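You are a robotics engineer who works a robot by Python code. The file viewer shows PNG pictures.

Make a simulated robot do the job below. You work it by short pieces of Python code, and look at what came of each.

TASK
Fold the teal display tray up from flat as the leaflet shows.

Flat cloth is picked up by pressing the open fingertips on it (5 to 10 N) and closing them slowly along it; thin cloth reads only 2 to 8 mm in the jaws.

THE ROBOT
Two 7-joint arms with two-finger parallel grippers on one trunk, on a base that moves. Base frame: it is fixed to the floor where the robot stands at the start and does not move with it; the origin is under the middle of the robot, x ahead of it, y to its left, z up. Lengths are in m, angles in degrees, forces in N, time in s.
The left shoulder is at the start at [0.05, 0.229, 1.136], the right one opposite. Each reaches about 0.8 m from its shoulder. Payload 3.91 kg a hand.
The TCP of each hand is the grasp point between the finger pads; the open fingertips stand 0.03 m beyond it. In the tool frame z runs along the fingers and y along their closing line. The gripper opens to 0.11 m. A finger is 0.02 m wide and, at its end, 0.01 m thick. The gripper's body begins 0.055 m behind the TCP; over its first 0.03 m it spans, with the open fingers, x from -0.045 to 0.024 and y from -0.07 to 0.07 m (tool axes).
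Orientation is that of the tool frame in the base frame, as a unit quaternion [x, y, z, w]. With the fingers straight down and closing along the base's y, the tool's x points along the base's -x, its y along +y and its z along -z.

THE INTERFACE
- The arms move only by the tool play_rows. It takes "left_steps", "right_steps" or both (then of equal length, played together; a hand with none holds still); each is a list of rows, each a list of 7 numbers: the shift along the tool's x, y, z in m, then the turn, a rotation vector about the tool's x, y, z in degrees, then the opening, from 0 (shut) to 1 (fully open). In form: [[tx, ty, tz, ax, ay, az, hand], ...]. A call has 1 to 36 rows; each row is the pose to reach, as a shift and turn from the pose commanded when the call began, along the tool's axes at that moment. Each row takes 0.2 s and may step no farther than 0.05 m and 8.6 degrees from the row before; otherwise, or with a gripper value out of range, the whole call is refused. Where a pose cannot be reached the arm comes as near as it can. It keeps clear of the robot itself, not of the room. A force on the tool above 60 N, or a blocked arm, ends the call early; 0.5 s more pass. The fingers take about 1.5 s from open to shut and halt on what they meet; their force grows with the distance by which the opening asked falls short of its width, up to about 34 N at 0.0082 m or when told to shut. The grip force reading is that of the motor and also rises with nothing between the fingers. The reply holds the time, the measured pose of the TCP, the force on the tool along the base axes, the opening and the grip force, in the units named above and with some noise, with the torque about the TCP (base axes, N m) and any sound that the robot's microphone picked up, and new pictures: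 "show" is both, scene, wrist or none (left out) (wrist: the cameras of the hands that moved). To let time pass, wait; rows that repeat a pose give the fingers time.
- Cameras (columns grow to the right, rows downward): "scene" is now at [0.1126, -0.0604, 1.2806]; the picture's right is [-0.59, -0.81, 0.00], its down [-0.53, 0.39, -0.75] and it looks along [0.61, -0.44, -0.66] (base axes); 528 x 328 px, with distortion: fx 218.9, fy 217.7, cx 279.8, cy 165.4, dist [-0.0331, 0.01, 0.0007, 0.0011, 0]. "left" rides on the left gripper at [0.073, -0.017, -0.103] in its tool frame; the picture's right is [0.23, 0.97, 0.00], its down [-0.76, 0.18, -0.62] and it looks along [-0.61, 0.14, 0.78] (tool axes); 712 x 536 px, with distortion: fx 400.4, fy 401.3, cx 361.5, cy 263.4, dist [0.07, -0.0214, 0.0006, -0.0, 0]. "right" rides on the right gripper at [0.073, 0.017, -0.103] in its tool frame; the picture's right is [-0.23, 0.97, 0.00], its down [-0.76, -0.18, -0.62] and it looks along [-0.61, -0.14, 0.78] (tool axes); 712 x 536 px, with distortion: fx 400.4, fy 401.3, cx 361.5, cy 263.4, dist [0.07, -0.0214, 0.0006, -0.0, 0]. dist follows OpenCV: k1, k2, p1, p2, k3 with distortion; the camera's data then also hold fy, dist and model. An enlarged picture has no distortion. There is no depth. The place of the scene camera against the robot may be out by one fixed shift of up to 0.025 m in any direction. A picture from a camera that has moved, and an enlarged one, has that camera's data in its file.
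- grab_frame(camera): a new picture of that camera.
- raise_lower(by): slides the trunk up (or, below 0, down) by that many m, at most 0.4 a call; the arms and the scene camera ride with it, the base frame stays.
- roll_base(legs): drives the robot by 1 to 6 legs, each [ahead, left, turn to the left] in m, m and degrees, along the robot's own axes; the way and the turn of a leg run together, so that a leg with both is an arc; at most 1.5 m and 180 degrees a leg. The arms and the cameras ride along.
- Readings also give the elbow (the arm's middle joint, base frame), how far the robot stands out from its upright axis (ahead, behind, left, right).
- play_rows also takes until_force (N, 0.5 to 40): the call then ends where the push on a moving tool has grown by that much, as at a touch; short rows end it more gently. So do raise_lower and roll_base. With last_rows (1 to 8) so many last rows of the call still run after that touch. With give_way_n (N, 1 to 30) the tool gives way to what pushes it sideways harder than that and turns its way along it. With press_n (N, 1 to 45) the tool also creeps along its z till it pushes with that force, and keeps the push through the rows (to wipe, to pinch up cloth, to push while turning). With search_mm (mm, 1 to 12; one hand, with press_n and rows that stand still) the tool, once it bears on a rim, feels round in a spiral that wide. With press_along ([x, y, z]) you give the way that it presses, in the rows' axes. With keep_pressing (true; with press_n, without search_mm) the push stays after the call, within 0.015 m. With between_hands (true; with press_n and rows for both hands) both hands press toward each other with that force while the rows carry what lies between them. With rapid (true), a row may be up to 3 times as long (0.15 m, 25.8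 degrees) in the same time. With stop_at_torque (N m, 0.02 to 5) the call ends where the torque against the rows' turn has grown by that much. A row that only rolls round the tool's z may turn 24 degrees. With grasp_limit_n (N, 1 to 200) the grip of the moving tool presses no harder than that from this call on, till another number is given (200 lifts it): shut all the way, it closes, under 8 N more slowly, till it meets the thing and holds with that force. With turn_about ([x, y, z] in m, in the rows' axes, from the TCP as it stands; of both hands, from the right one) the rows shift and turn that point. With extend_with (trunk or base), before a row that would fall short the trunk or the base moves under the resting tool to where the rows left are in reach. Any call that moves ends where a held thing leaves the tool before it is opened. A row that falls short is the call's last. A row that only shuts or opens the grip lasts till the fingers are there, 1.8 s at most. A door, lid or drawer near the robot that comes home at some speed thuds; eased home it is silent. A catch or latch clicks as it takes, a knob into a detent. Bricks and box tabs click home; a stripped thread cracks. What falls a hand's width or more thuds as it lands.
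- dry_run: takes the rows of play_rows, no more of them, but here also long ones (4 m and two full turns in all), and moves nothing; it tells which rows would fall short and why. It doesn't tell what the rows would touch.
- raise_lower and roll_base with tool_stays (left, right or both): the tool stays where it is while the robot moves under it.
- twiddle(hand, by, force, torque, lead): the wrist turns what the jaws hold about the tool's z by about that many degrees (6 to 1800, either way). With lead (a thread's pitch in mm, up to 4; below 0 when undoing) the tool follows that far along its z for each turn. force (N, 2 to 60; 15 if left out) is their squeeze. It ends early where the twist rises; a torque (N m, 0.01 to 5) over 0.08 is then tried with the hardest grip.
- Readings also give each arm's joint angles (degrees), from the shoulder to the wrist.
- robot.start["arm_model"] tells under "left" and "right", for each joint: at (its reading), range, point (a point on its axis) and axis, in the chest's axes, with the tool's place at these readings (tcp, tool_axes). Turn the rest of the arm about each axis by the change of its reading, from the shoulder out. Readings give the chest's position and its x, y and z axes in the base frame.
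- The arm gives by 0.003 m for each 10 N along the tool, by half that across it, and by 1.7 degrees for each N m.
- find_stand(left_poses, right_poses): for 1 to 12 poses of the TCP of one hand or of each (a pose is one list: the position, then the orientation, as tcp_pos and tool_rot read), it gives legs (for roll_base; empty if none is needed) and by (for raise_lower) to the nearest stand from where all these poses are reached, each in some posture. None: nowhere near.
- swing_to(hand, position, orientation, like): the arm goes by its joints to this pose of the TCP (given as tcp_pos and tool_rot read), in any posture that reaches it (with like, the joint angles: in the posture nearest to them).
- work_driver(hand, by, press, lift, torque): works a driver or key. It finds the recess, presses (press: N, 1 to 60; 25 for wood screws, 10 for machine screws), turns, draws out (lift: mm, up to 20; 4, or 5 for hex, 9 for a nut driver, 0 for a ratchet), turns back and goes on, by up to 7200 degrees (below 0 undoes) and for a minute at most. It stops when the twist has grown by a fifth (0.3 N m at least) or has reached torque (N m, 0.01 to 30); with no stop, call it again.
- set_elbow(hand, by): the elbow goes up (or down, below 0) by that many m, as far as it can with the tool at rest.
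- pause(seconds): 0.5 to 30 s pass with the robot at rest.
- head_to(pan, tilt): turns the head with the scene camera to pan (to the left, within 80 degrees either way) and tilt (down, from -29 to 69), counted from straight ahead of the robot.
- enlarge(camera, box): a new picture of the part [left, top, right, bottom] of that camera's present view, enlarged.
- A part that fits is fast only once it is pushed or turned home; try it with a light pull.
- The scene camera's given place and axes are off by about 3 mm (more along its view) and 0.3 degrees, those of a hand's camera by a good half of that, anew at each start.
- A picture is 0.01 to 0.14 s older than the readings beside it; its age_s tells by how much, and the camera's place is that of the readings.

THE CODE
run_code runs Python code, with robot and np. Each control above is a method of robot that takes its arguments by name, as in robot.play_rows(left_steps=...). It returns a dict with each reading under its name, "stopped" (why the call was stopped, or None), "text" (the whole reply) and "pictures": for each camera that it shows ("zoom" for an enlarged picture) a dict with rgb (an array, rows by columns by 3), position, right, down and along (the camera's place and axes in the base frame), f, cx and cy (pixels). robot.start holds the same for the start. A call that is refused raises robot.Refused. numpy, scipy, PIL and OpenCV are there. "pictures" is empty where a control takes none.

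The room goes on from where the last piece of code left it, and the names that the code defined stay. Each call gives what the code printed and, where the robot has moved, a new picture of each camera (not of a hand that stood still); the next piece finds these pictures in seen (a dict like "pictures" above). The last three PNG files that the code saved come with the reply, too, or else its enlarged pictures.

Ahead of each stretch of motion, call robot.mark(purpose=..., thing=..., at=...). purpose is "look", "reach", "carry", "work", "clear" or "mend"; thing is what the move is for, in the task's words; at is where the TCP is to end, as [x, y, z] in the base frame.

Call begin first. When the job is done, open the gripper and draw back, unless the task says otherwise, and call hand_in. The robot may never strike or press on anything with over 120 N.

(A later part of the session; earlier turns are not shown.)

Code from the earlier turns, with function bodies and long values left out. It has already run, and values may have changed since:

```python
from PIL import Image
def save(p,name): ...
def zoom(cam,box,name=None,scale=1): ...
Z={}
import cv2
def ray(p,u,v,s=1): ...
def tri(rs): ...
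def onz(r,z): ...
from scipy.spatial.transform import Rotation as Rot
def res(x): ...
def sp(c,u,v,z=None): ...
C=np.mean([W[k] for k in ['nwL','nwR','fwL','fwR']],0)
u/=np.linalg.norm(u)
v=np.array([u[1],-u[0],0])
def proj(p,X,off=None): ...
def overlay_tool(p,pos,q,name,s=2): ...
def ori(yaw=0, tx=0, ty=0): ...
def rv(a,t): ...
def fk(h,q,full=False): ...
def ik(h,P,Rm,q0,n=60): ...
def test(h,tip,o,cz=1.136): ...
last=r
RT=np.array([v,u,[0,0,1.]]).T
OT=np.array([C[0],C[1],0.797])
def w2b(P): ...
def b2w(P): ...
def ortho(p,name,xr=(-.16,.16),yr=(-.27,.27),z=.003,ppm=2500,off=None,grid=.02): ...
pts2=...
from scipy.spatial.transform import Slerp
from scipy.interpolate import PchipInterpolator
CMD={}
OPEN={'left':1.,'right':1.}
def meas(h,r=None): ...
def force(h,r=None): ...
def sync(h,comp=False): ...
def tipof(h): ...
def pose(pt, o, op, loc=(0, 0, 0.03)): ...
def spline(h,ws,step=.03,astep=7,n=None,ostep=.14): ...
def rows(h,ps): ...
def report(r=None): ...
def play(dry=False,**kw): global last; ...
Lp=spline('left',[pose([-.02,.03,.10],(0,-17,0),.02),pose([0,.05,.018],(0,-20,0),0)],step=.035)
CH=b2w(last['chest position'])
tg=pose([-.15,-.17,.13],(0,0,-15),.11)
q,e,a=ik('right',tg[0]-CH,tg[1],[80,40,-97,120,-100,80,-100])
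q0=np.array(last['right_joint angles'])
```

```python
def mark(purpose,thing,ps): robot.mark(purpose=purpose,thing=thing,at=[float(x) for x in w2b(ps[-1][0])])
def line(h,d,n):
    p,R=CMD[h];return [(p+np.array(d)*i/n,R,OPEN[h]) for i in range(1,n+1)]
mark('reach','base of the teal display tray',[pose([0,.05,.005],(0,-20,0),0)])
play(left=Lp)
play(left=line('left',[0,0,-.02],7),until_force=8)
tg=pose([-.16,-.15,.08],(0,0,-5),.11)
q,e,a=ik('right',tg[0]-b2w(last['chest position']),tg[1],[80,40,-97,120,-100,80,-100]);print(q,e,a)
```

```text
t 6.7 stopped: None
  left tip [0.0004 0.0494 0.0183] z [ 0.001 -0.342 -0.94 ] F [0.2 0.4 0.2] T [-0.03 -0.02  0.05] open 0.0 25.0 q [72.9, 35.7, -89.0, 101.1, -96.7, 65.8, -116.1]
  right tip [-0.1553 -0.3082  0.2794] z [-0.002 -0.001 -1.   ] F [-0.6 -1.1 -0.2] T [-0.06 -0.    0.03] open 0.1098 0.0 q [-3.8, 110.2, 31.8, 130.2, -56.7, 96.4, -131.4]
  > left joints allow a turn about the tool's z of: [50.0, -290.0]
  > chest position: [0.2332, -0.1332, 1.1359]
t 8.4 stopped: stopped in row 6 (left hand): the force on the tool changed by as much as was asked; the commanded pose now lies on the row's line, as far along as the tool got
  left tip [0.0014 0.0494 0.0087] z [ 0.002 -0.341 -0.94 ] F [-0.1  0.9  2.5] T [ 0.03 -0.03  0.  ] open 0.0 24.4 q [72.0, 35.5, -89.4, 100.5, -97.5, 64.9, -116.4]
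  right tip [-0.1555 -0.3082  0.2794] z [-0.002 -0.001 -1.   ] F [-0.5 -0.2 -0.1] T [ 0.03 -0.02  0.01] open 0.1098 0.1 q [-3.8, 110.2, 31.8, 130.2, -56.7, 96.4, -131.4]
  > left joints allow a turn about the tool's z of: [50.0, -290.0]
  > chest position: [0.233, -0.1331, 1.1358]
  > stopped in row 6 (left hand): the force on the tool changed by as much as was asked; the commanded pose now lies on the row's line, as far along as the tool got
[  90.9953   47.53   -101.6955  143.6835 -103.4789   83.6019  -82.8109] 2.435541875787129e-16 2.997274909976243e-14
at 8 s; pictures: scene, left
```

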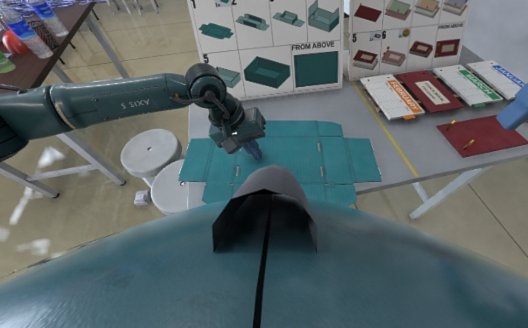

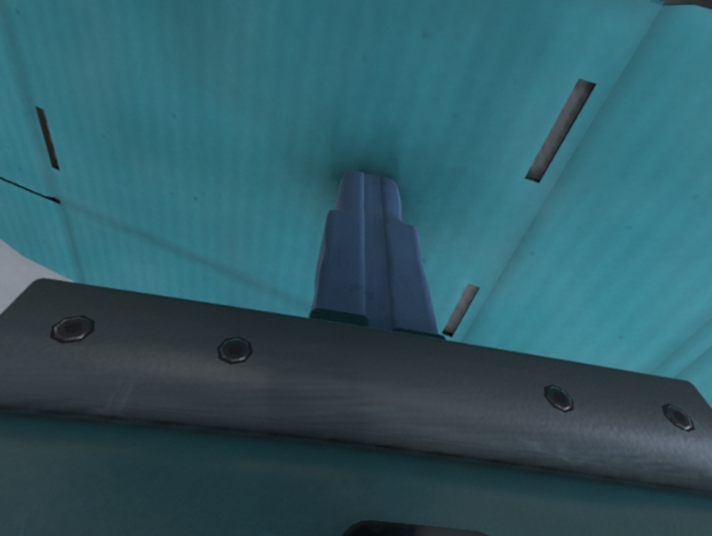

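```python
def hold(h,n=14,k=2):
    p,R=CMD[h]
    return play(**{h:[(p,R,OPEN[h])]*k},press_n=n,keep_pressing=True,press_along=[float(x) for x in R.T@[0,0,-1.]])
mark('work','hold the teal display tray down',[CMD['left']])
hold('left')
tg=pose([-.155,-.16,.08],(0,0,-3),.11)
q,e,a=ik('right',tg[0]-b2w(last['chest position']),tg[1],[80,40,-97,120,-100,80,-100]);print(q,e,a)
mark('reach','near long wall of the teal display tray',[tg])
last=robot.swing_to(hand='right',position=[float(x) for x in w2b(tg[0])],orientation=[float(x) for x in Rot.from_matrix(RT@tg[1]).as_quat()],like=[float(x) for x in q]);report();sync('right')
Rp=spline('right',[pose([-.150,-.10,.02],(0,0,-18),.01,loc=(-.01,0,.03)),pose([-.140,-.09,-.012],(0,0,-20),0,loc=(-.01,0,.03))])
print(len(Rp));play(right=Rp,dry=True)
```

```text
t 9.0 stopped: None
  left tip [0.0022 0.0503 0.0078] z [ 0.003 -0.343 -0.939] F [-1.   2.4 11.9] T [ 0.06  0.05 -0.01] open 0.0 24.8 q [71.8, 35.5, -89.4, 100.4, -97.7, 64.7, -116.6]
  right tip [-0.156  -0.3081  0.2797] z [ 0.001 -0.002 -1.   ] F [-0.8  0.1 -0.6] T [-0.04 -0.   -0.01] open 0.1098 0.0 q [-3.8, 110.2, 31.8, 130.2, -56.7, 96.4, -131.4]
  > left_mean force: [-0.04, 1.74, 7.48]
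  > left_still pressing with: 14
  > right_mean force: [0.13, 0.25, 0.08]
  > left joints allow a turn about the tool's z of: [50.0, -290.0]
  > chest position: [0.2325, -0.1327, 1.1361]
[  90.0122   50.3614 -100.3018  141.8684 -101.1479   83.7826  -87.7126] 7.850462293418876e-17 5.4886824897191984e-14
t 13.4 stopped: None
  left tip [0.0022 0.0502 0.0074] z [ 0.005 -0.344 -0.939] F [ 0.1  2.1 13.7] T [0.04 0.06 0.02] open 0.0 24.3 q [71.6, 35.5, -89.3, 100.5, -98.0, 64.6, -116.5]
  right tip [-0.1552 -0.159   0.0798] z [ 0.051 -0.004 -0.999] F [-0.3  0.1 -0.3] T [-0.01 -0.01  0.  ] open 0.1098 0.1 q [90.5, 49.8, -100.8, 141.7, -100.9, 83.7, -87.4]
  > left_still pressing with: 14
  > chest position: [0.2326, -0.1327, 1.136]
11
right hand would fall short: row 4, 5, 6 (row 4: joint 4 at its end (1 is at the shoulder); short by 0.009 m and 2.0 degrees; another posture of the arm reaches the last pose; with extend_with the robot looks for a place from which the rows are in reach)
at 13 s; pictures: scene, right
```

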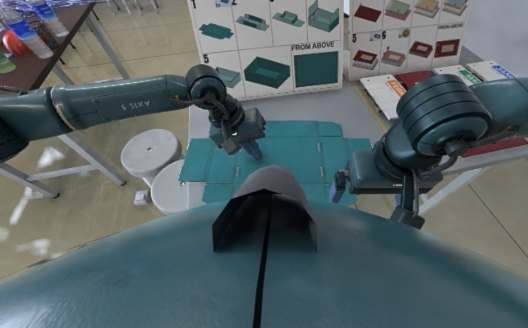

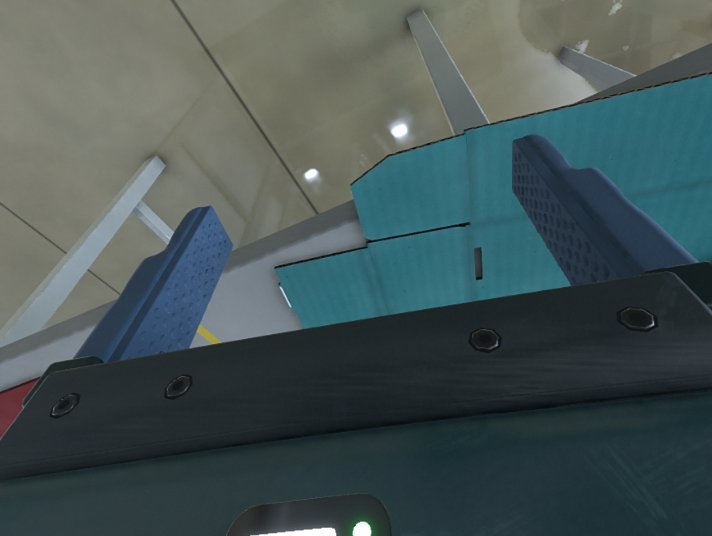

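```python
def setframe(dx=0,dy=0,dz=0,yaw=0):
    global RT,OT
    old={h:(w2b(p),RT@R) for h,(p,R) in CMD.items()}
    OT=w2b([dx,dy,dz]);RT=RT@Rot.from_euler('z',yaw,degrees=True).as_matrix()
    for h,(p,R) in old.items(): CMD[h]=(b2w(p),RT.T@R)
setframe(dx=-.0008,dz=.0025)
ortho(seen['right'],'a.png',xr=(-.16,.0),yr=(-.26,.02),ppm=4000,grid=.01)
FE=(-.01,0,.03); BE=(.01,0,.03)   # far / near lower edge of the shut fingertips
HX=.072;HZ=.0015;LW=.0625
def nearpose(ph,Y=-.09):
    ty=np.interp(ph,[0,40,85],[-16,-13,0]);a=np.radians(ph);t=np.radians(-ty)
    dr=np.array([-np.cos(a),np.sin(a)]);n=np.array([-np.sin(a),-np.cos(a)]);H=np.array([-HX,HZ])
    E=H+LW*dr+.0015*n+.012*np.array([np.sin(t),-np.cos(t)]) if ph<90+ty else H+(LW-.012)*dr+.0015*n
    return pose([E[0],Y,E[1]],(0,0,ty),0,FE)
CH=b2w(last['chest position'])
def chk(h,ps):
    q=np.array(last[h+'_joint angles'])
    for p,R,o in ps:
        q,e,a=ik(h,p-CH,R,q,25);print((p+R[:,2]*.03).round(3),q.round(0),round(e,4))
Rp=spline('right',[pose([-.145,-.105,.02],(0,0,-12),.015,FE),pose([-.138,-.09,-.012],(0,0,-16),0,FE)])
Ra=[nearpose(x) for x in np.arange(0,91,7.5)]
chk('right',Rp+Ra);play(right=Rp+Ra,dry=True)
```

```text
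[-0.155 -0.156  0.077] [  90.   49. -101.  142. -102.   84.  -86.] 0.0
[-0.156 -0.152  0.075] [  90.   48. -102.  143. -104.   84.  -84.] 0.0
[-0.156 -0.147  0.071] [  90.   46. -102.  143. -105.   84.  -82.] 0.0
[-0.156 -0.141  0.065] [  89.   45. -103.  143. -108.   83.  -80.] 0.0
[-0.156 -0.134  0.058] [  88.   43. -105.  143. -111.   83.  -78.] 0.0
[-0.156 -0.126  0.048] [  87.   40. -106.  142. -115.   83.  -75.] 0.0
[-0.156 -0.118  0.037] [  85.   38. -107.  141. -118.   83.  -73.] 0.0
[-0.155 -0.111  0.027] [  84.   36. -109.  140. -121.   84.  -71.] 0.0
[-0.155 -0.104  0.016] [  82.   33. -110.  139. -125.   84.  -69.] 0.0
[-0.151 -0.097  0.002] [  80.   31. -112.  138. -129.   84.  -67.] 0.0
[-0.148 -0.09  -0.015] [  78.   29. -114.  135. -134.   84.  -66.] 0.0
[-0.141 -0.09  -0.014] [  78.   30. -113.  134. -133.   83.  -67.] 0.0
[-0.141 -0.09  -0.006] [  79.   30. -112.  135. -131.   83.  -68.] 0.0
[-0.139 -0.09   0.002] [  81.   30. -112.  135. -129.   83.  -68.] 0.0
[-0.137 -0.09   0.01 ] [  83.   30. -111.  136. -126.   83.  -69.] 0.0
[-0.134 -0.09   0.017] [  84.   31. -110.  135. -124.   82.  -70.] 0.0
[-0.129 -0.09   0.024] [  85.   31. -109.  135. -121.   82.  -71.] 0.0
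[-0.125 -0.09   0.031] [  87.   32. -108.  134. -117.   81.  -74.] 0.0
[-0.119 -0.09   0.037] [  87.   32. -106.  132. -113.   80.  -77.] 0.0
[-0.113 -0.09   0.042] [  88.   33. -105.  130. -109.   80.  -80.] 0.0
[-0.106 -0.09   0.046] [  89.   33. -104.  127. -105.   80.  -84.] 0.0
[-0.099 -0.09   0.049] [  89.   33. -103.  124. -101.   79.  -87.] 0.0
[-0.091 -0.09   0.051] [  89.   33. -102.  122.  -98.   79.  -91.] 0.0
[-0.083 -0.09   0.052] [  89.   33. -102.  119.  -97.   80.  -93.] 0.0
every row is in reach
at 13 s; pictures: scene, a.png
```

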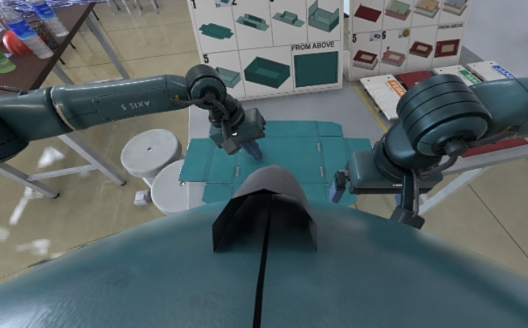

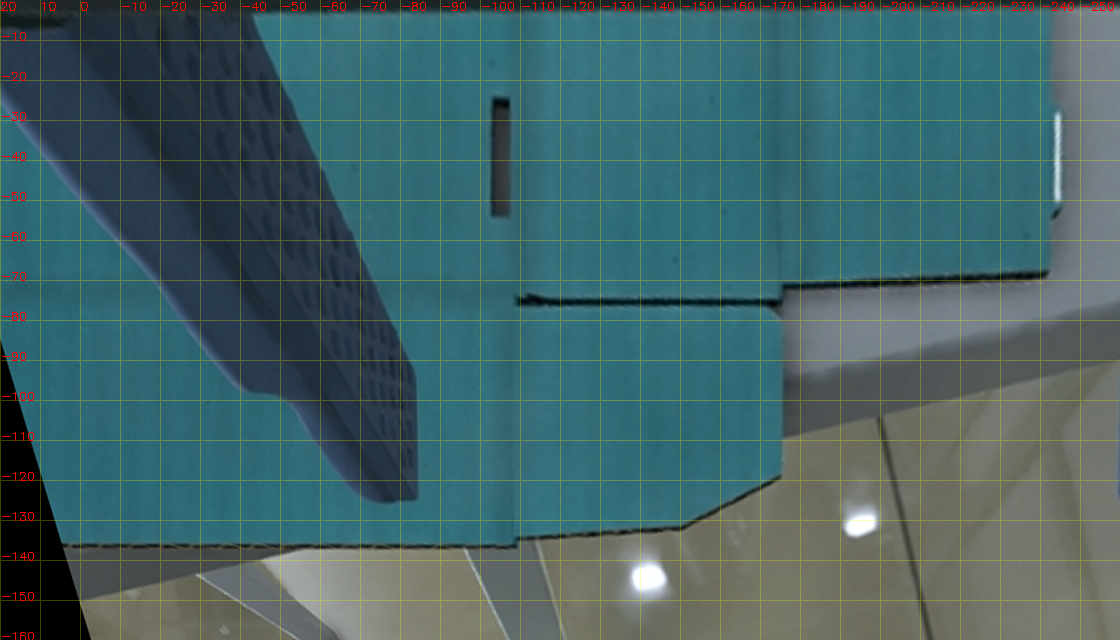

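```python
HX=.0725;LW=.0627
Rp=spline('right',[pose([-.145,-.105,.02],(0,0,-12),.015,FE),pose([-.138,-.09,-.012],(0,0,-16),0,FE)])
mark('reach','near long wall of the teal display tray',Rp);play(right=Rp)
Ra=[nearpose(x) for x in np.arange(0,46,5)]
mark('work','fold up the near long wall',[nearpose(105)]);play(right=Ra,until_force=12)
```

```text
t 16.1 stopped: None
  left tip [0.003  0.0502 0.005 ] z [ 0.005 -0.344 -0.939] F [-0.2  3.3 14.4] T [ 0.04  0.   -0.02] open 0.0 24.6 q [71.6, 35.5, -89.3, 100.5, -98.0, 64.6, -116.5]
  right tip [-0.1463 -0.0903 -0.0157] z [ 0.28   0.005 -0.96 ] F [-0.4  0.6 -1.1] T [ 0.02 -0.02 -0.03] open 0.0002 26.2 q [75.9, 29.8, -112.3, 135.4, -135.3, 85.0, -66.9]
  > left_still pressing with: 14
  > right joints allow a turn about the tool's z of: [280.0, -140.0]
  > chest position: [0.2325, -0.1328, 1.136]
t 19.5 stopped: None
  left tip [0.0041 0.048  0.0049] z [ 0.008 -0.346 -0.938] F [ 1.5  0.2 13.5] T [ 0.01 -0.    0.02] open 0.0 24.3 q [71.5, 35.4, -89.3, 100.3, -98.1, 64.4, -116.5]
  right tip [-0.1258 -0.091   0.0317] z [ 0.204  0.004 -0.979] F [ 1.  -0.1 -0.1] T [ 0.02  0.01 -0.01] open 0.0002 26.5 q [83.4, 32.5, -105.1, 134.0, -118.6, 83.3, -74.7]
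  > left_still pressing with: 14
  > right joints allow a turn about the tool's z of: [270.0, -120.0]
  > chest position: [0.2325, -0.1331, 1.1361]
at 19 s; pictures: scene, right
```

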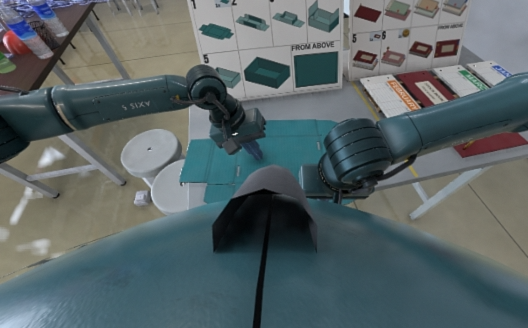

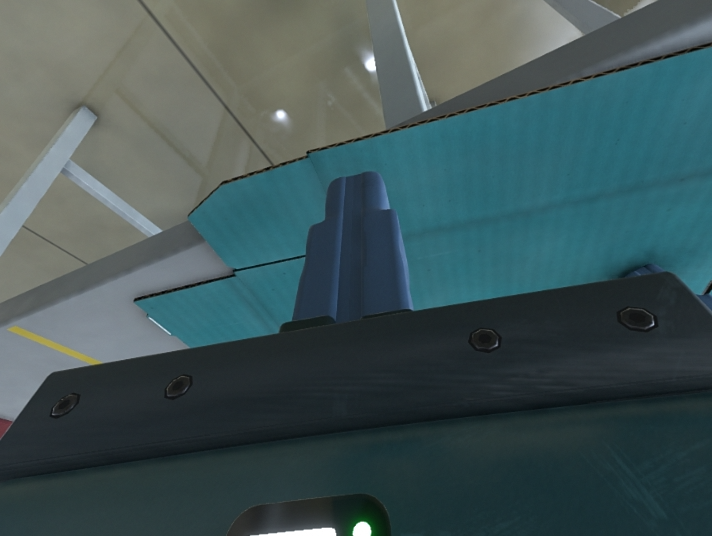

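```python
def grab(c): return robot.grab_frame(camera=c)['pictures'][c]
PL=grab('left');PR=seen['right']
ortho(PR,'a.png',xr=(-.16,.02),yr=(-.26,.12),ppm=3500,grid=.01)
ortho(PL,'b.png',xr=(-.1,.16),yr=(-.16,.2),ppm=3500,grid=.01)
zs=zoom('scene',[170,100,390,230],'c.png',2)
```

```text
at 19 s; pictures: a.png, b.png, c.png
```

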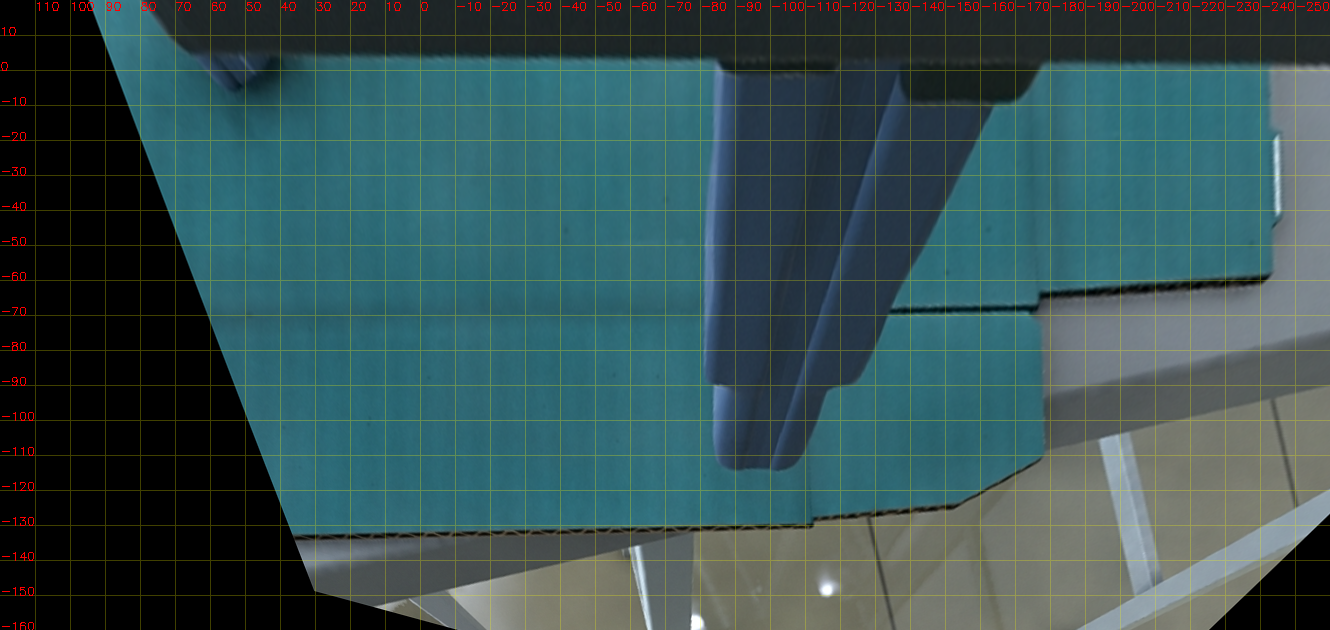

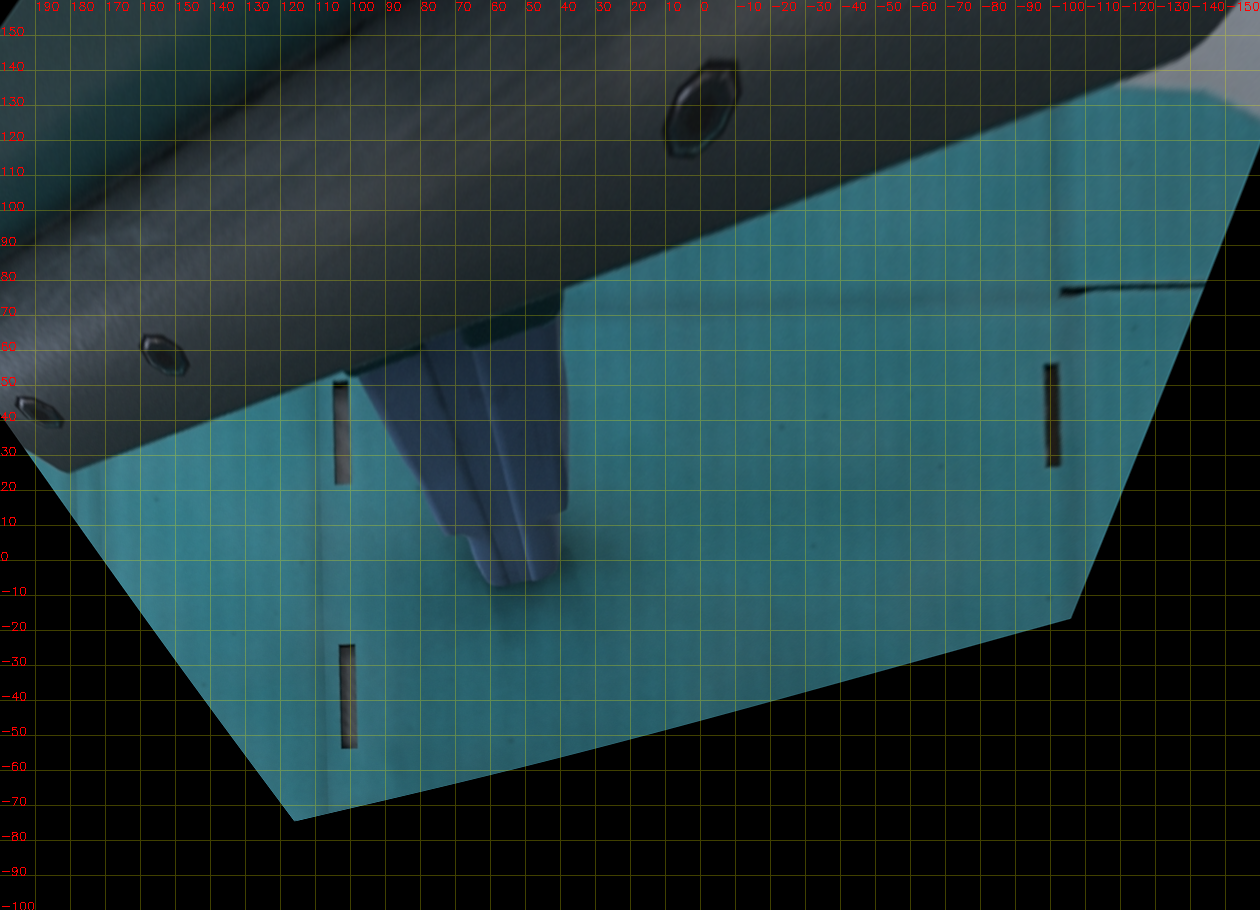

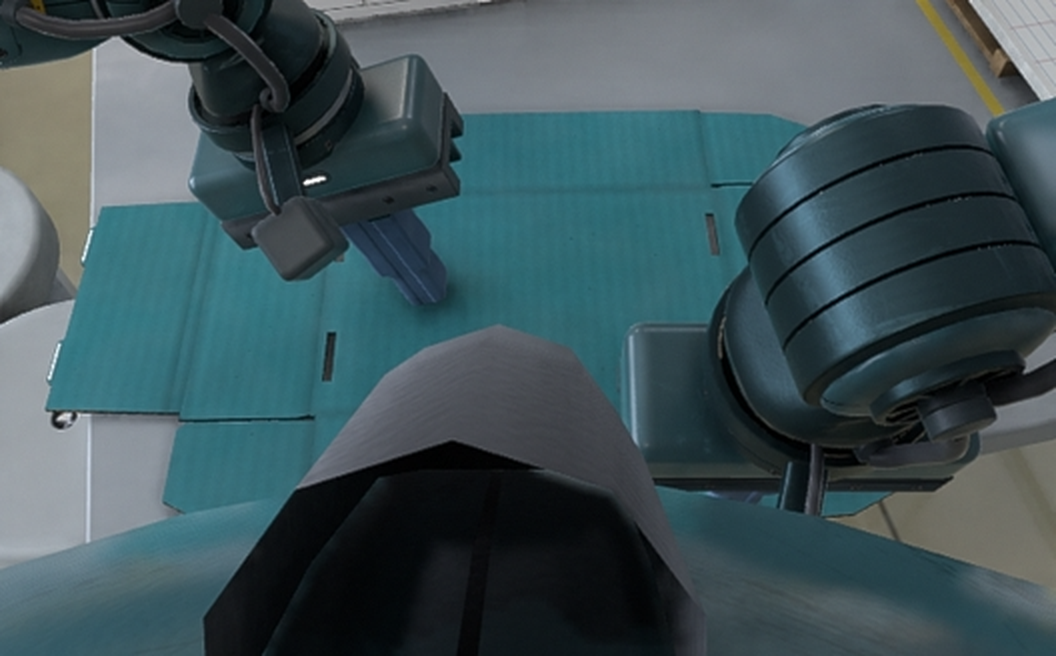

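```python
RB=RT.copy()  # robot-aligned axes
setframe(dx=.0015,dy=-.0005,yaw=1.35)
def chk(h,ps,every=1):
    q=np.array(last[h+'_joint angles']);Rc=np.array(last['chest axes']).T;c=np.array(last['chest position'])
    for i,(p,R,o) in enumerate(ps):
        q,e,a=ik(h,Rc.T@(w2b(p)-c),Rc.T@RT@R,q,25)
        if i%every==0 or e>.001: print((p+R[:,2]*.03).round(3),q.round(0),round(e,4))
HX=.072;LW=.0625;op=.05
NP=(0,-op/2,.03)
def nearpose(ph,Y=-.091):
    ty=np.interp(ph,[0,30,90],[-35,-30,0]);a=np.radians(ph);t=np.radians(-ty)
    dr=np.array([-np.cos(a),np.sin(a)]);n=np.array([-np.sin(a),-np.cos(a)]);H=np.array([-HX,HZ])
    E=H+LW*dr+.0015*n+.014*np.array([np.sin(t),-np.cos(t)]) if ph<90+ty else H+(LW-.014)*dr+.0015*n
    return pose([E[0],Y,E[1]],(-90,0,ty),op,NP)
Rp=spline('right',[pose([-.152,-.095,.016],(-70,0,-25),.04,(0,-.02,.03)),pose([-.142,-.091,-.008],(-90,0,-35),op,NP),pose([-.131,-.091,-.013],(-90,0,-35),op,NP)])
Ra=[nearpose(x) for x in np.arange(0,91,7.5)]
print(len(Rp));chk('right',Rp+Ra,2);play(right=Rp+Ra,dry=True)
```

```text
18
[-0.131 -0.086  0.031] [  85.   32. -107.  135. -119.   82.  -69.] 0.0
[-0.134 -0.086  0.031] [  85.   32. -108.  136. -122.   82.  -58.] 0.0
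[-0.136 -0.086  0.031] [  85.   32. -109.  138. -125.   83.  -46.] 0.0
[-0.137 -0.086  0.03 ] [  84.   32. -110.  139. -129.   84.  -33.] 0.0
[-0.137 -0.086  0.028] [  84.   31. -112.  140. -133.   85.  -18.] 0.0
[-0.136 -0.087  0.026] [  85.   29. -115.  141. -136.   86.   -2.] 0.0
[-0.135 -0.088  0.024] [  86.   26. -118.  141. -138.   87.   13.] 0.0
[-0.13  -0.09   0.017] [  86.   24. -122.  141. -146.   89.   26.] 0.0
[-0.123 -0.091  0.008] [  86.   22. -127.  140. -151.   90.   38.] 0.0
[-0.106 -0.091  0.003] [  85.   24. -125.  137. -152.   89.   35.] 0.0
[-0.104 -0.091  0.018] [  86.   26. -121.  138. -147.   88.   31.] 0.0
[-0.098 -0.091  0.032] [  87.   29. -117.  138. -141.   86.   27.] 0.0
[-0.089 -0.091  0.041] [  88.   32. -110.  134. -128.   82.   17.] 0.0
[-0.077 -0.091  0.048] [  88.   34. -105.  128. -116.   80.    7.] 0.0
[-0.063 -0.091  0.051] [  89.   33. -102.  120. -105.   79.   -2.] 0.0
[-0.048 -0.091  0.05 ] [  88.   32. -101.  111.  -95.   80.  -11.] 0.0
every row is in reach
at 19 s; pictures: scene
```

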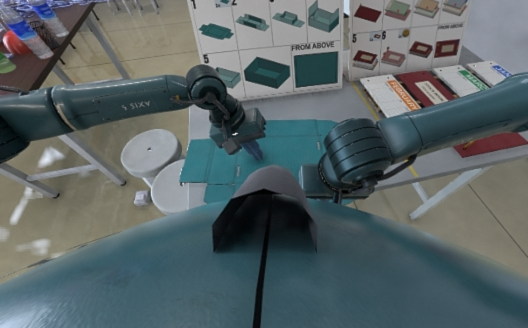

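```python
mark('mend','hold the teal display tray down more firmly',[CMD['left']]);sync('left',True);hold('left',24)
mark('mend','near long wall of the teal display tray',Rp);play(right=Rp)
Ra=[nearpose(x) for x in [0,5,10,15,20,25,25,25]]
mark('work','fold up the near long wall',[nearpose(105)]);play(right=Ra,until_force=14)
```

```text
t 20.1 stopped: None
  left tip [0.0029 0.0482 0.0041] z [ 0.004 -0.349 -0.937] F [ 0.3  1.7 22.7] T [-0.    0.02  0.01] open 0.0 24.4 q [71.3, 35.5, -89.3, 100.3, -98.3, 64.1, -116.7]
  right tip [-0.1298 -0.0876  0.0318] z [ 0.204 -0.001 -0.979] F [-0.2 -0.   0.3] T [-0.   -0.01  0.  ] open 0.0002 26.6 q [83.4, 32.5, -105.1, 133.9, -118.7, 83.3, -74.7]
  > left_mean force: [1.69, 0.79, 18.13]
  > left_still pressing with: 24
  > right_mean force: [0.04, 0.01, 0.42]
  > left joints allow a turn about the tool's z of: [50.0, -290.0]
  > chest position: [0.232, -0.1327, 1.1363]
t 24.1 stopped: None
  left tip [0.0029 0.0482 0.0039] z [ 0.003 -0.351 -0.936] F [-0.6  1.5 23.8] T [ 0.01 -0.   -0.01] open 0.0 24.7 q [71.4, 35.5, -89.2, 100.3, -98.2, 64.2, -116.8]
  right tip [-0.1107 -0.0936  0.0022] z [ 0.575  0.002 -0.818] F [-0.2  0.6  0.5] T [-0.01 -0.02  0.03] open 0.049 0.0 q [68.8, 31.7, -111.9, 137.7, -159.7, 95.5, 21.1]
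  > left_still pressing with: 24
  > right joints allow a turn about the tool's z of: [160.0, -240.0]
  > chest position: [0.2322, -0.1326, 1.1362]
t 25.9 stopped: None
  left tip [0.0031 0.0479 0.0039] z [ 0.003 -0.351 -0.936] F [ 0.5  1.3 23.4] T [-0.02  0.01  0.05] open 0.0 24.1 q [71.3, 35.5, -89.2, 100.3, -98.2, 64.1, -116.7]
  right tip [-0.1027 -0.0926  0.0275] z [ 0.516 -0.003 -0.857] F [-3.  -1.9 -3.9] T [-0.05  0.04  0.  ] open 0.0495 2.5 q [72.6, 33.1, -105.6, 138.5, -147.9, 94.5, 17.4]
  > left_mean force: [0.92, 0.86, 24.0]
  > left_still pressing with: 24
  > right_mean force: [-3.07, 0.45, -4.06]
  > right joints allow a turn about the tool's z of: [180.0, -240.0]
  > chest position: [0.232, -0.1328, 1.1362]
at 26 s; pictures: scene, right
```

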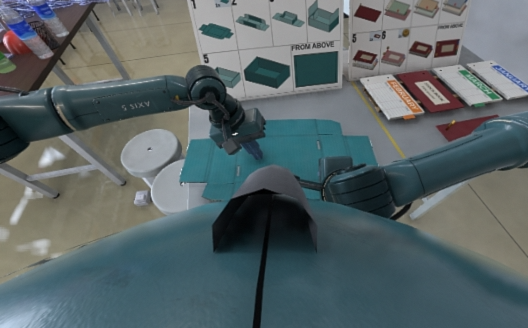

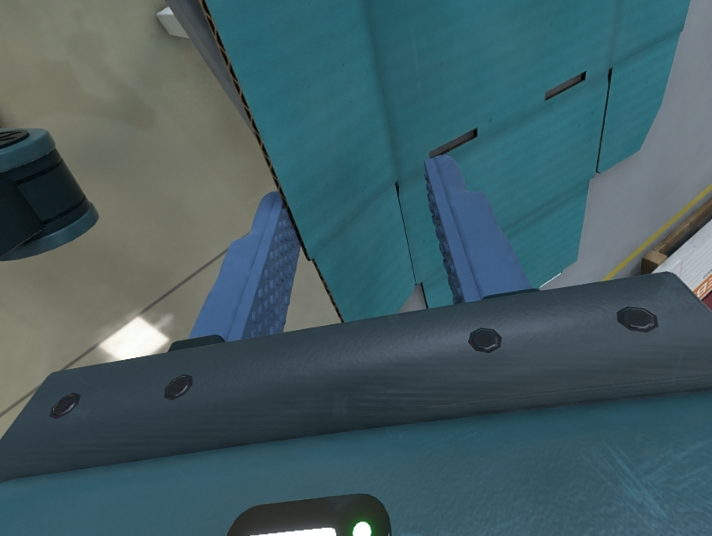

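```python
Ra=[nearpose(x) for x in list(np.arange(31.5,90.1,6.5))+[90]]
play(right=Ra,until_force=10)
```

```text
t 29.5 stopped: None
  left tip [0.004  0.0485 0.004 ] z [ 0.006 -0.348 -0.937] F [ 1.4  0.6 24.1] T [-0.03 -0.03  0.02] open 0.0 24.8 q [71.3, 35.5, -89.2, 100.2, -98.3, 64.0, -116.7]
  right tip [-0.049  -0.0917  0.053 ] z [ 0.006  0.006 -1.   ] F [-3.2  0.2  1.1] T [-0.01  0.1   0.04] open 0.0495 1.7 q [79.6, 33.0, -90.4, 111.8, -100.4, 87.3, -12.4]
  > left_still pressing with: 24
  > right joints allow a turn about the tool's z of: [190.0, -160.0]
  > chest position: [0.2319, -0.1327, 1.1365]
at 30 s; pictures: scene, right
```

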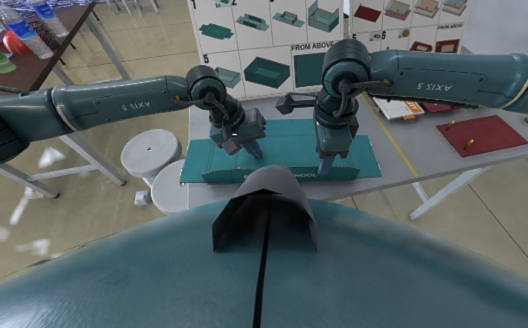

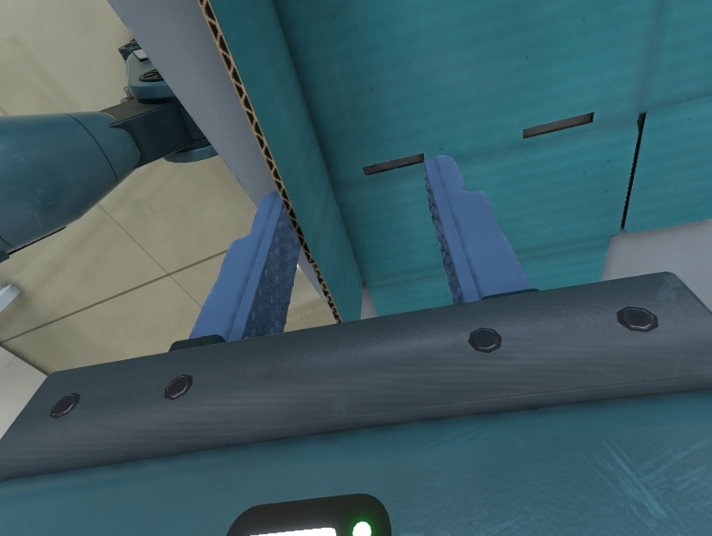

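```python
Ra=[nearpose(x) for x in [96,102,108,114,119,119,119]]
mark('work','fold up the near long wall',Ra);play(right=Ra,until_force=8,show='wrist');P1=last['pictures']['right'];save(P1,'a.png')
if not last['stopped']:
    Ra=[nearpose(x) for x in [110,100,92,92,92]]
    mark('clear','near long wall',Ra);play(right=Ra)
```

```text
t 31.1 stopped: None
  left tip [0.004  0.0485 0.004 ] z [ 0.006 -0.348 -0.937] F [ 1.5  1.  23.2] T [-0.05 -0.03  0.04] open 0.0 24.1 q [71.3, 35.5, -89.2, 100.2, -98.3, 64.0, -116.8]
  right tip [-0.0255 -0.0911  0.0473] z [ 0.005  0.009 -1.   ] F [-2.  -0.3  3.3] T [-0.02  0.16  0.01] open 0.0497 1.6 q [79.4, 31.6, -90.2, 106.3, -100.2, 86.6, -16.4]
  > left_mean force: [1.22, -0.41, 23.5]
  > left_still pressing with: 24
  > right_mean force: [-2.55, 1.01, 4.17]
  > right joints allow a turn about the tool's z of: [190.0, -150.0]
  > chest position: [0.2319, -0.1325, 1.1366]
t 32.4 stopped: None
  left tip [0.004  0.0484 0.0039] z [ 0.005 -0.352 -0.936] F [ 2.7  1.2 23.8] T [-0.04  0.01  0.03] open 0.0 24.5 q [71.3, 35.5, -89.2, 100.2, -98.3, 64.0, -116.8]
  right tip [-0.0474 -0.0932  0.0505] z [ 0.006  0.006 -1.   ] F [-0.7  0.8  0.2] T [ 0.01 -0.01  0.01] open 0.0493 0.7 q [79.4, 33.1, -90.3, 111.4, -100.7, 87.2, -12.7]
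  > left_mean force: [1.49, -0.05, 23.79]
  > left_still pressing with: 24
  > right_mean force: [-1.11, 1.31, 0.91]
  > right joints allow a turn about the tool's z of: [190.0, -160.0]
  > chest position: [0.2321, -0.1326, 1.1365]
at 32 s; pictures: scene, a.png
```

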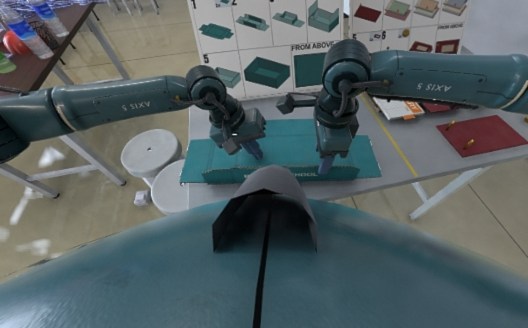

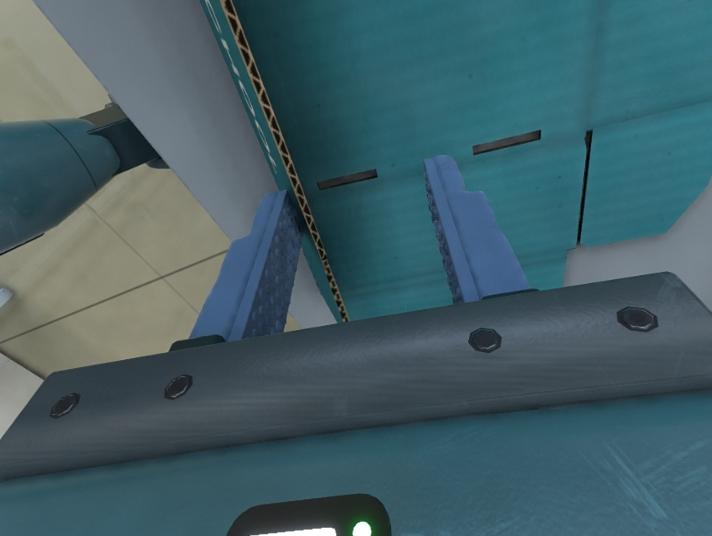

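```python
PR=grab('right');PL=grab('left')
def wallpts(sg,ph,earL=0,earR=0):
    a=np.radians(ph);d=np.array([sg*np.cos(a),0,np.sin(a)]);n=np.array([-sg*np.sin(a),0,np.cos(a)]);H=np.array([sg*HX,0,HZ]);Y=np.array([0,1.,0])
    out=[[H+.1063*Y,H+.1063*Y+LW*d,H-.1063*Y+LW*d,H-.1063*Y]]
    for sy,e in ((1,earL),(-1,earR)):
        e=np.radians(e);w=sy*Y*np.cos(e)+n*np.sin(e);B=H+sy*.1063*Y
        out.append([B+.004*d,B+.004*d+.067*w,B+.045*d+.067*w,B+.0575*d+.043*w,B+.0605*d])
    return out
def endpts(sy,a0,a1=0,a2=0):
    out=[];P=np.array([0,sy*.109,HZ]);a=0;X=np.array([1.,0,0])
    for da,L,w0,w1 in ((a0,.064,.0735,.0735),(a1,.0065,.0695,.0695),(a2,.061,.0695,.066)):
        a+=np.radians(da);Q=P+L*np.array([0,sy*np.cos(a),np.sin(a)]);out.append([P+w0*X,Q+w1*X,Q-w1*X,P-w0*X]);P=Q
    return out
SL=[[np.array([sx*a,sy*b,.003]) for a,b in ((.023,.1),(.053,.1),(.053,.1046),(.023,.1046))] for sx in (1,-1) for sy in (1,-1)]
def overlay(p,polys,name,s=2,off=None):
    im=cv2.resize(p['rgb'],None,fx=s,fy=s,interpolation=cv2.INTER_CUBIC).copy()
    for P in polys:
        P=np.array(P);P=np.concatenate([np.linspace(P[i],P[(i+1)%len(P)],12) for i in range(len(P))])
        B=w2b(P);X=B-p['position'];ok=(X@p['along'])/np.linalg.norm(X,axis=1)>.55
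        uv=(proj(p,B,off)+.5)*s-.5
        for i in range(len(uv)-1):
            if ok[i] and ok[i+1]: cv2.line(im,tuple(int(x) for x in np.round(uv[i])),tuple(int(x) for x in np.round(uv[i+1])),(255,60,60),1,cv2.LINE_AA)
    Image.fromarray(im).save(name)
overlay(PR,SL+wallpts(-1,90)+wallpts(1,0)+endpts(-1,0),'a.png')
overlay(PL,SL+wallpts(-1,90)+wallpts(1,0)+endpts(1,0),'b.png')
zoom('right',[230,150,350,270],'c.png')
```

```text
at 32 s; pictures: a.png, b.png, c.png
```

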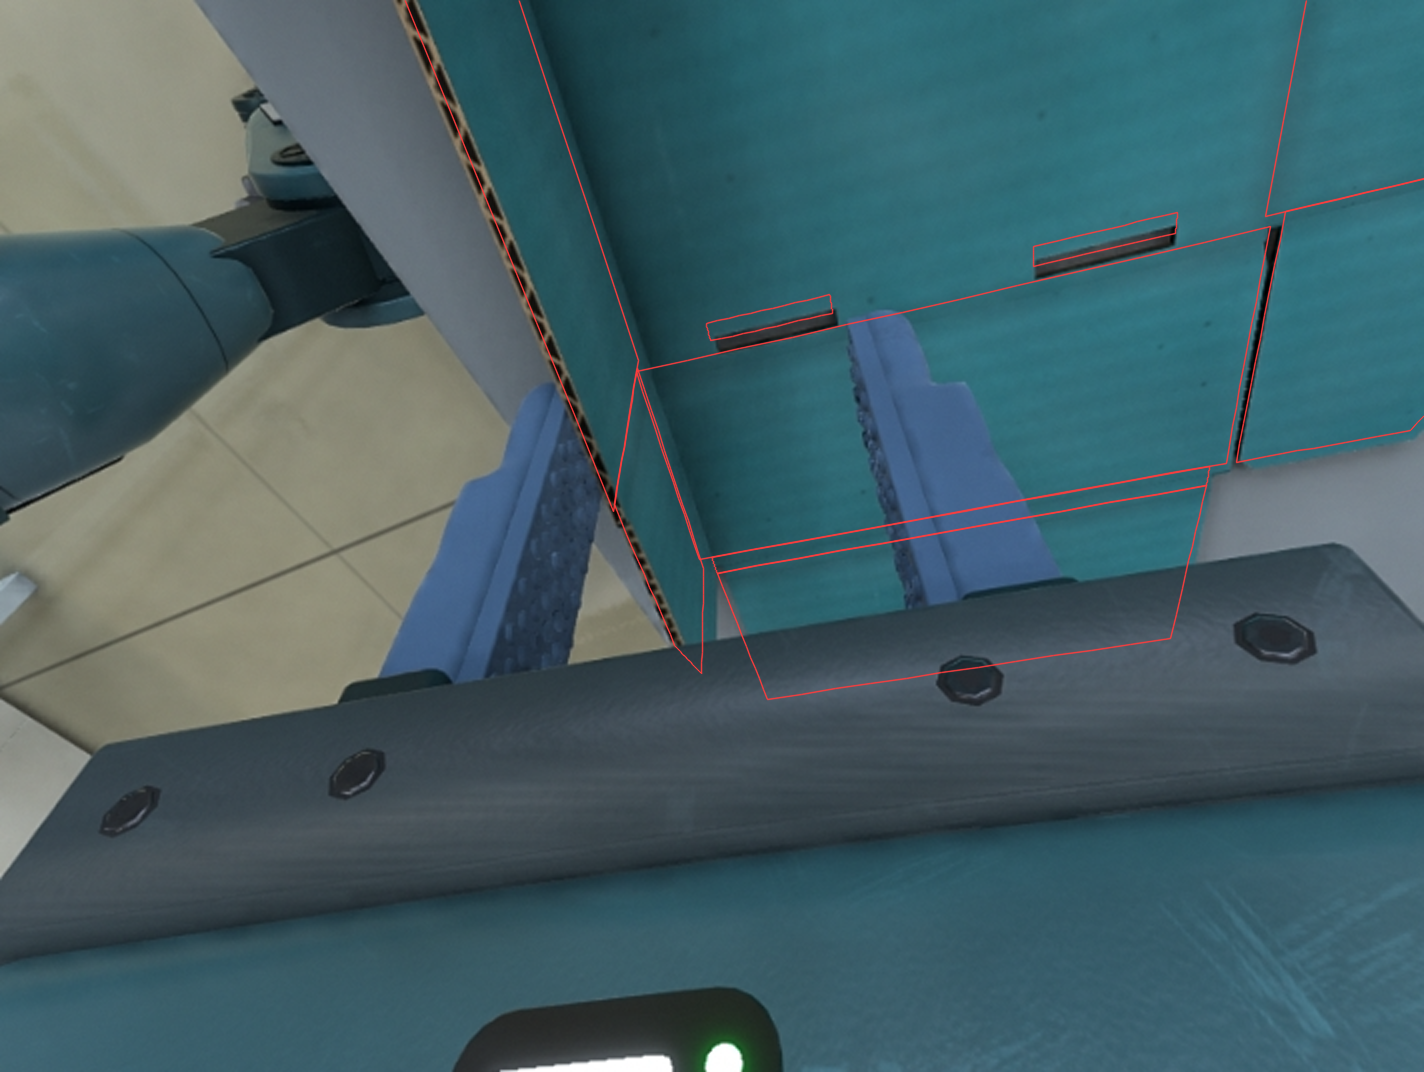

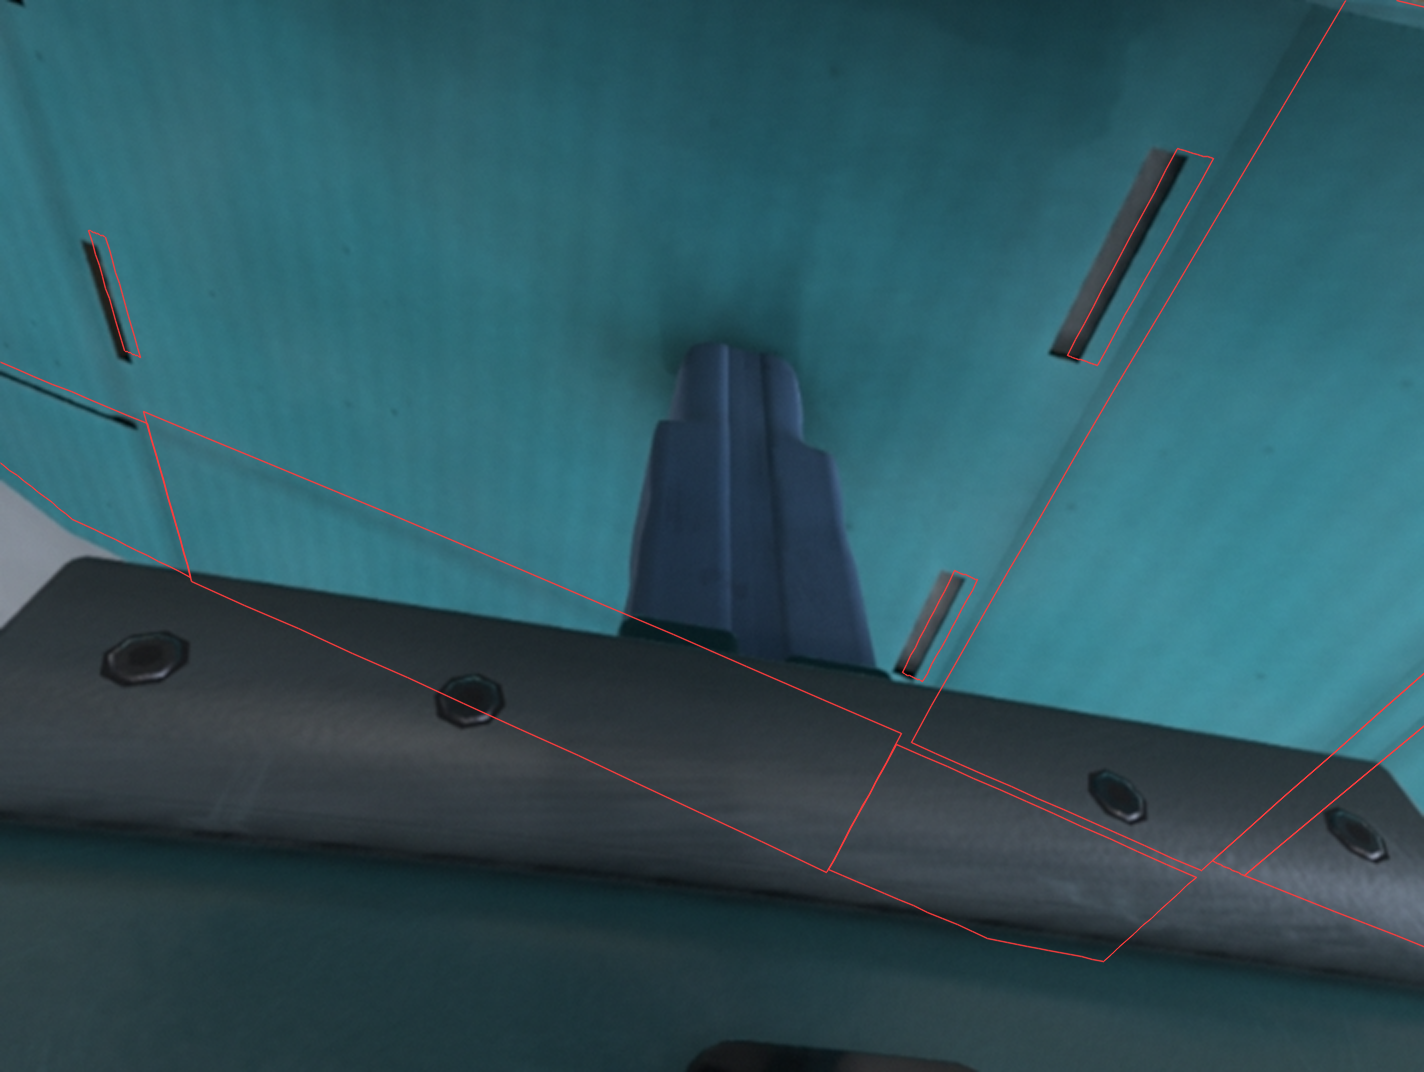

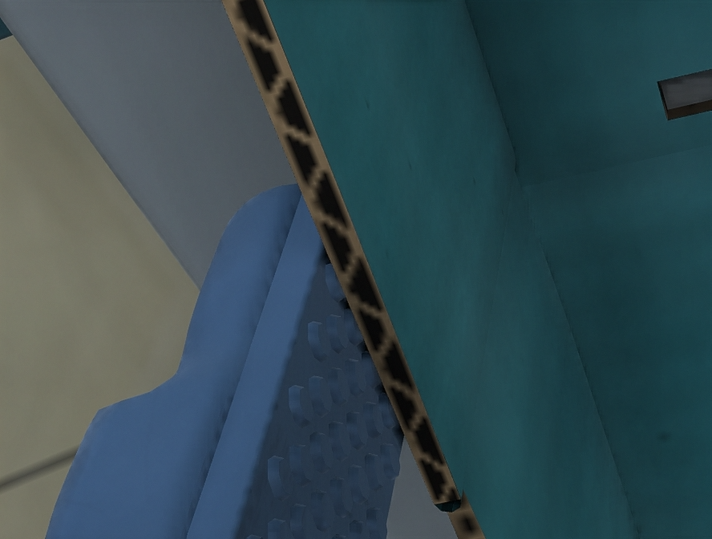

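```python
setframe(dx=.0003,dy=-.003,yaw=.3)
Ra=[nearpose(x) for x in [100,108,116,122,128,133,133,133]]
mark('work','fold up the near long wall',Ra);play(right=Ra,until_force=9,show='wrist');P1=last['pictures']['right']
overlay(P1,SL+wallpts(-1,130)+wallpts(1,0),'a.png')
```

```text
t 34.4 stopped: None
  left tip [0.004  0.0514 0.004 ] z [ 0.003 -0.352 -0.936] F [ 1.9  0.2 23.6] T [-0.03 -0.05  0.02] open 0.0 24.9 q [71.3, 35.5, -89.2, 100.2, -98.3, 64.0, -116.8]
  right tip [-0.0162 -0.0933  0.04  ] z [ 0.005  0.009 -1.   ] F [-3.4  0.5  2.3] T [ 0.04  0.17 -0.01] open 0.0494 1.3 q [78.7, 31.4, -90.4, 103.6, -100.8, 85.7, -18.8]
  > left_mean force: [1.87, -0.2, 23.63]
  > left_still pressing with: 24
  > right_mean force: [-2.09, 2.01, 3.01]
  > right joints allow a turn about the tool's z of: [190.0, -150.0]
  > chest position: [0.232, -0.1325, 1.1365]
at 34 s; pictures: scene, right, a.png
```

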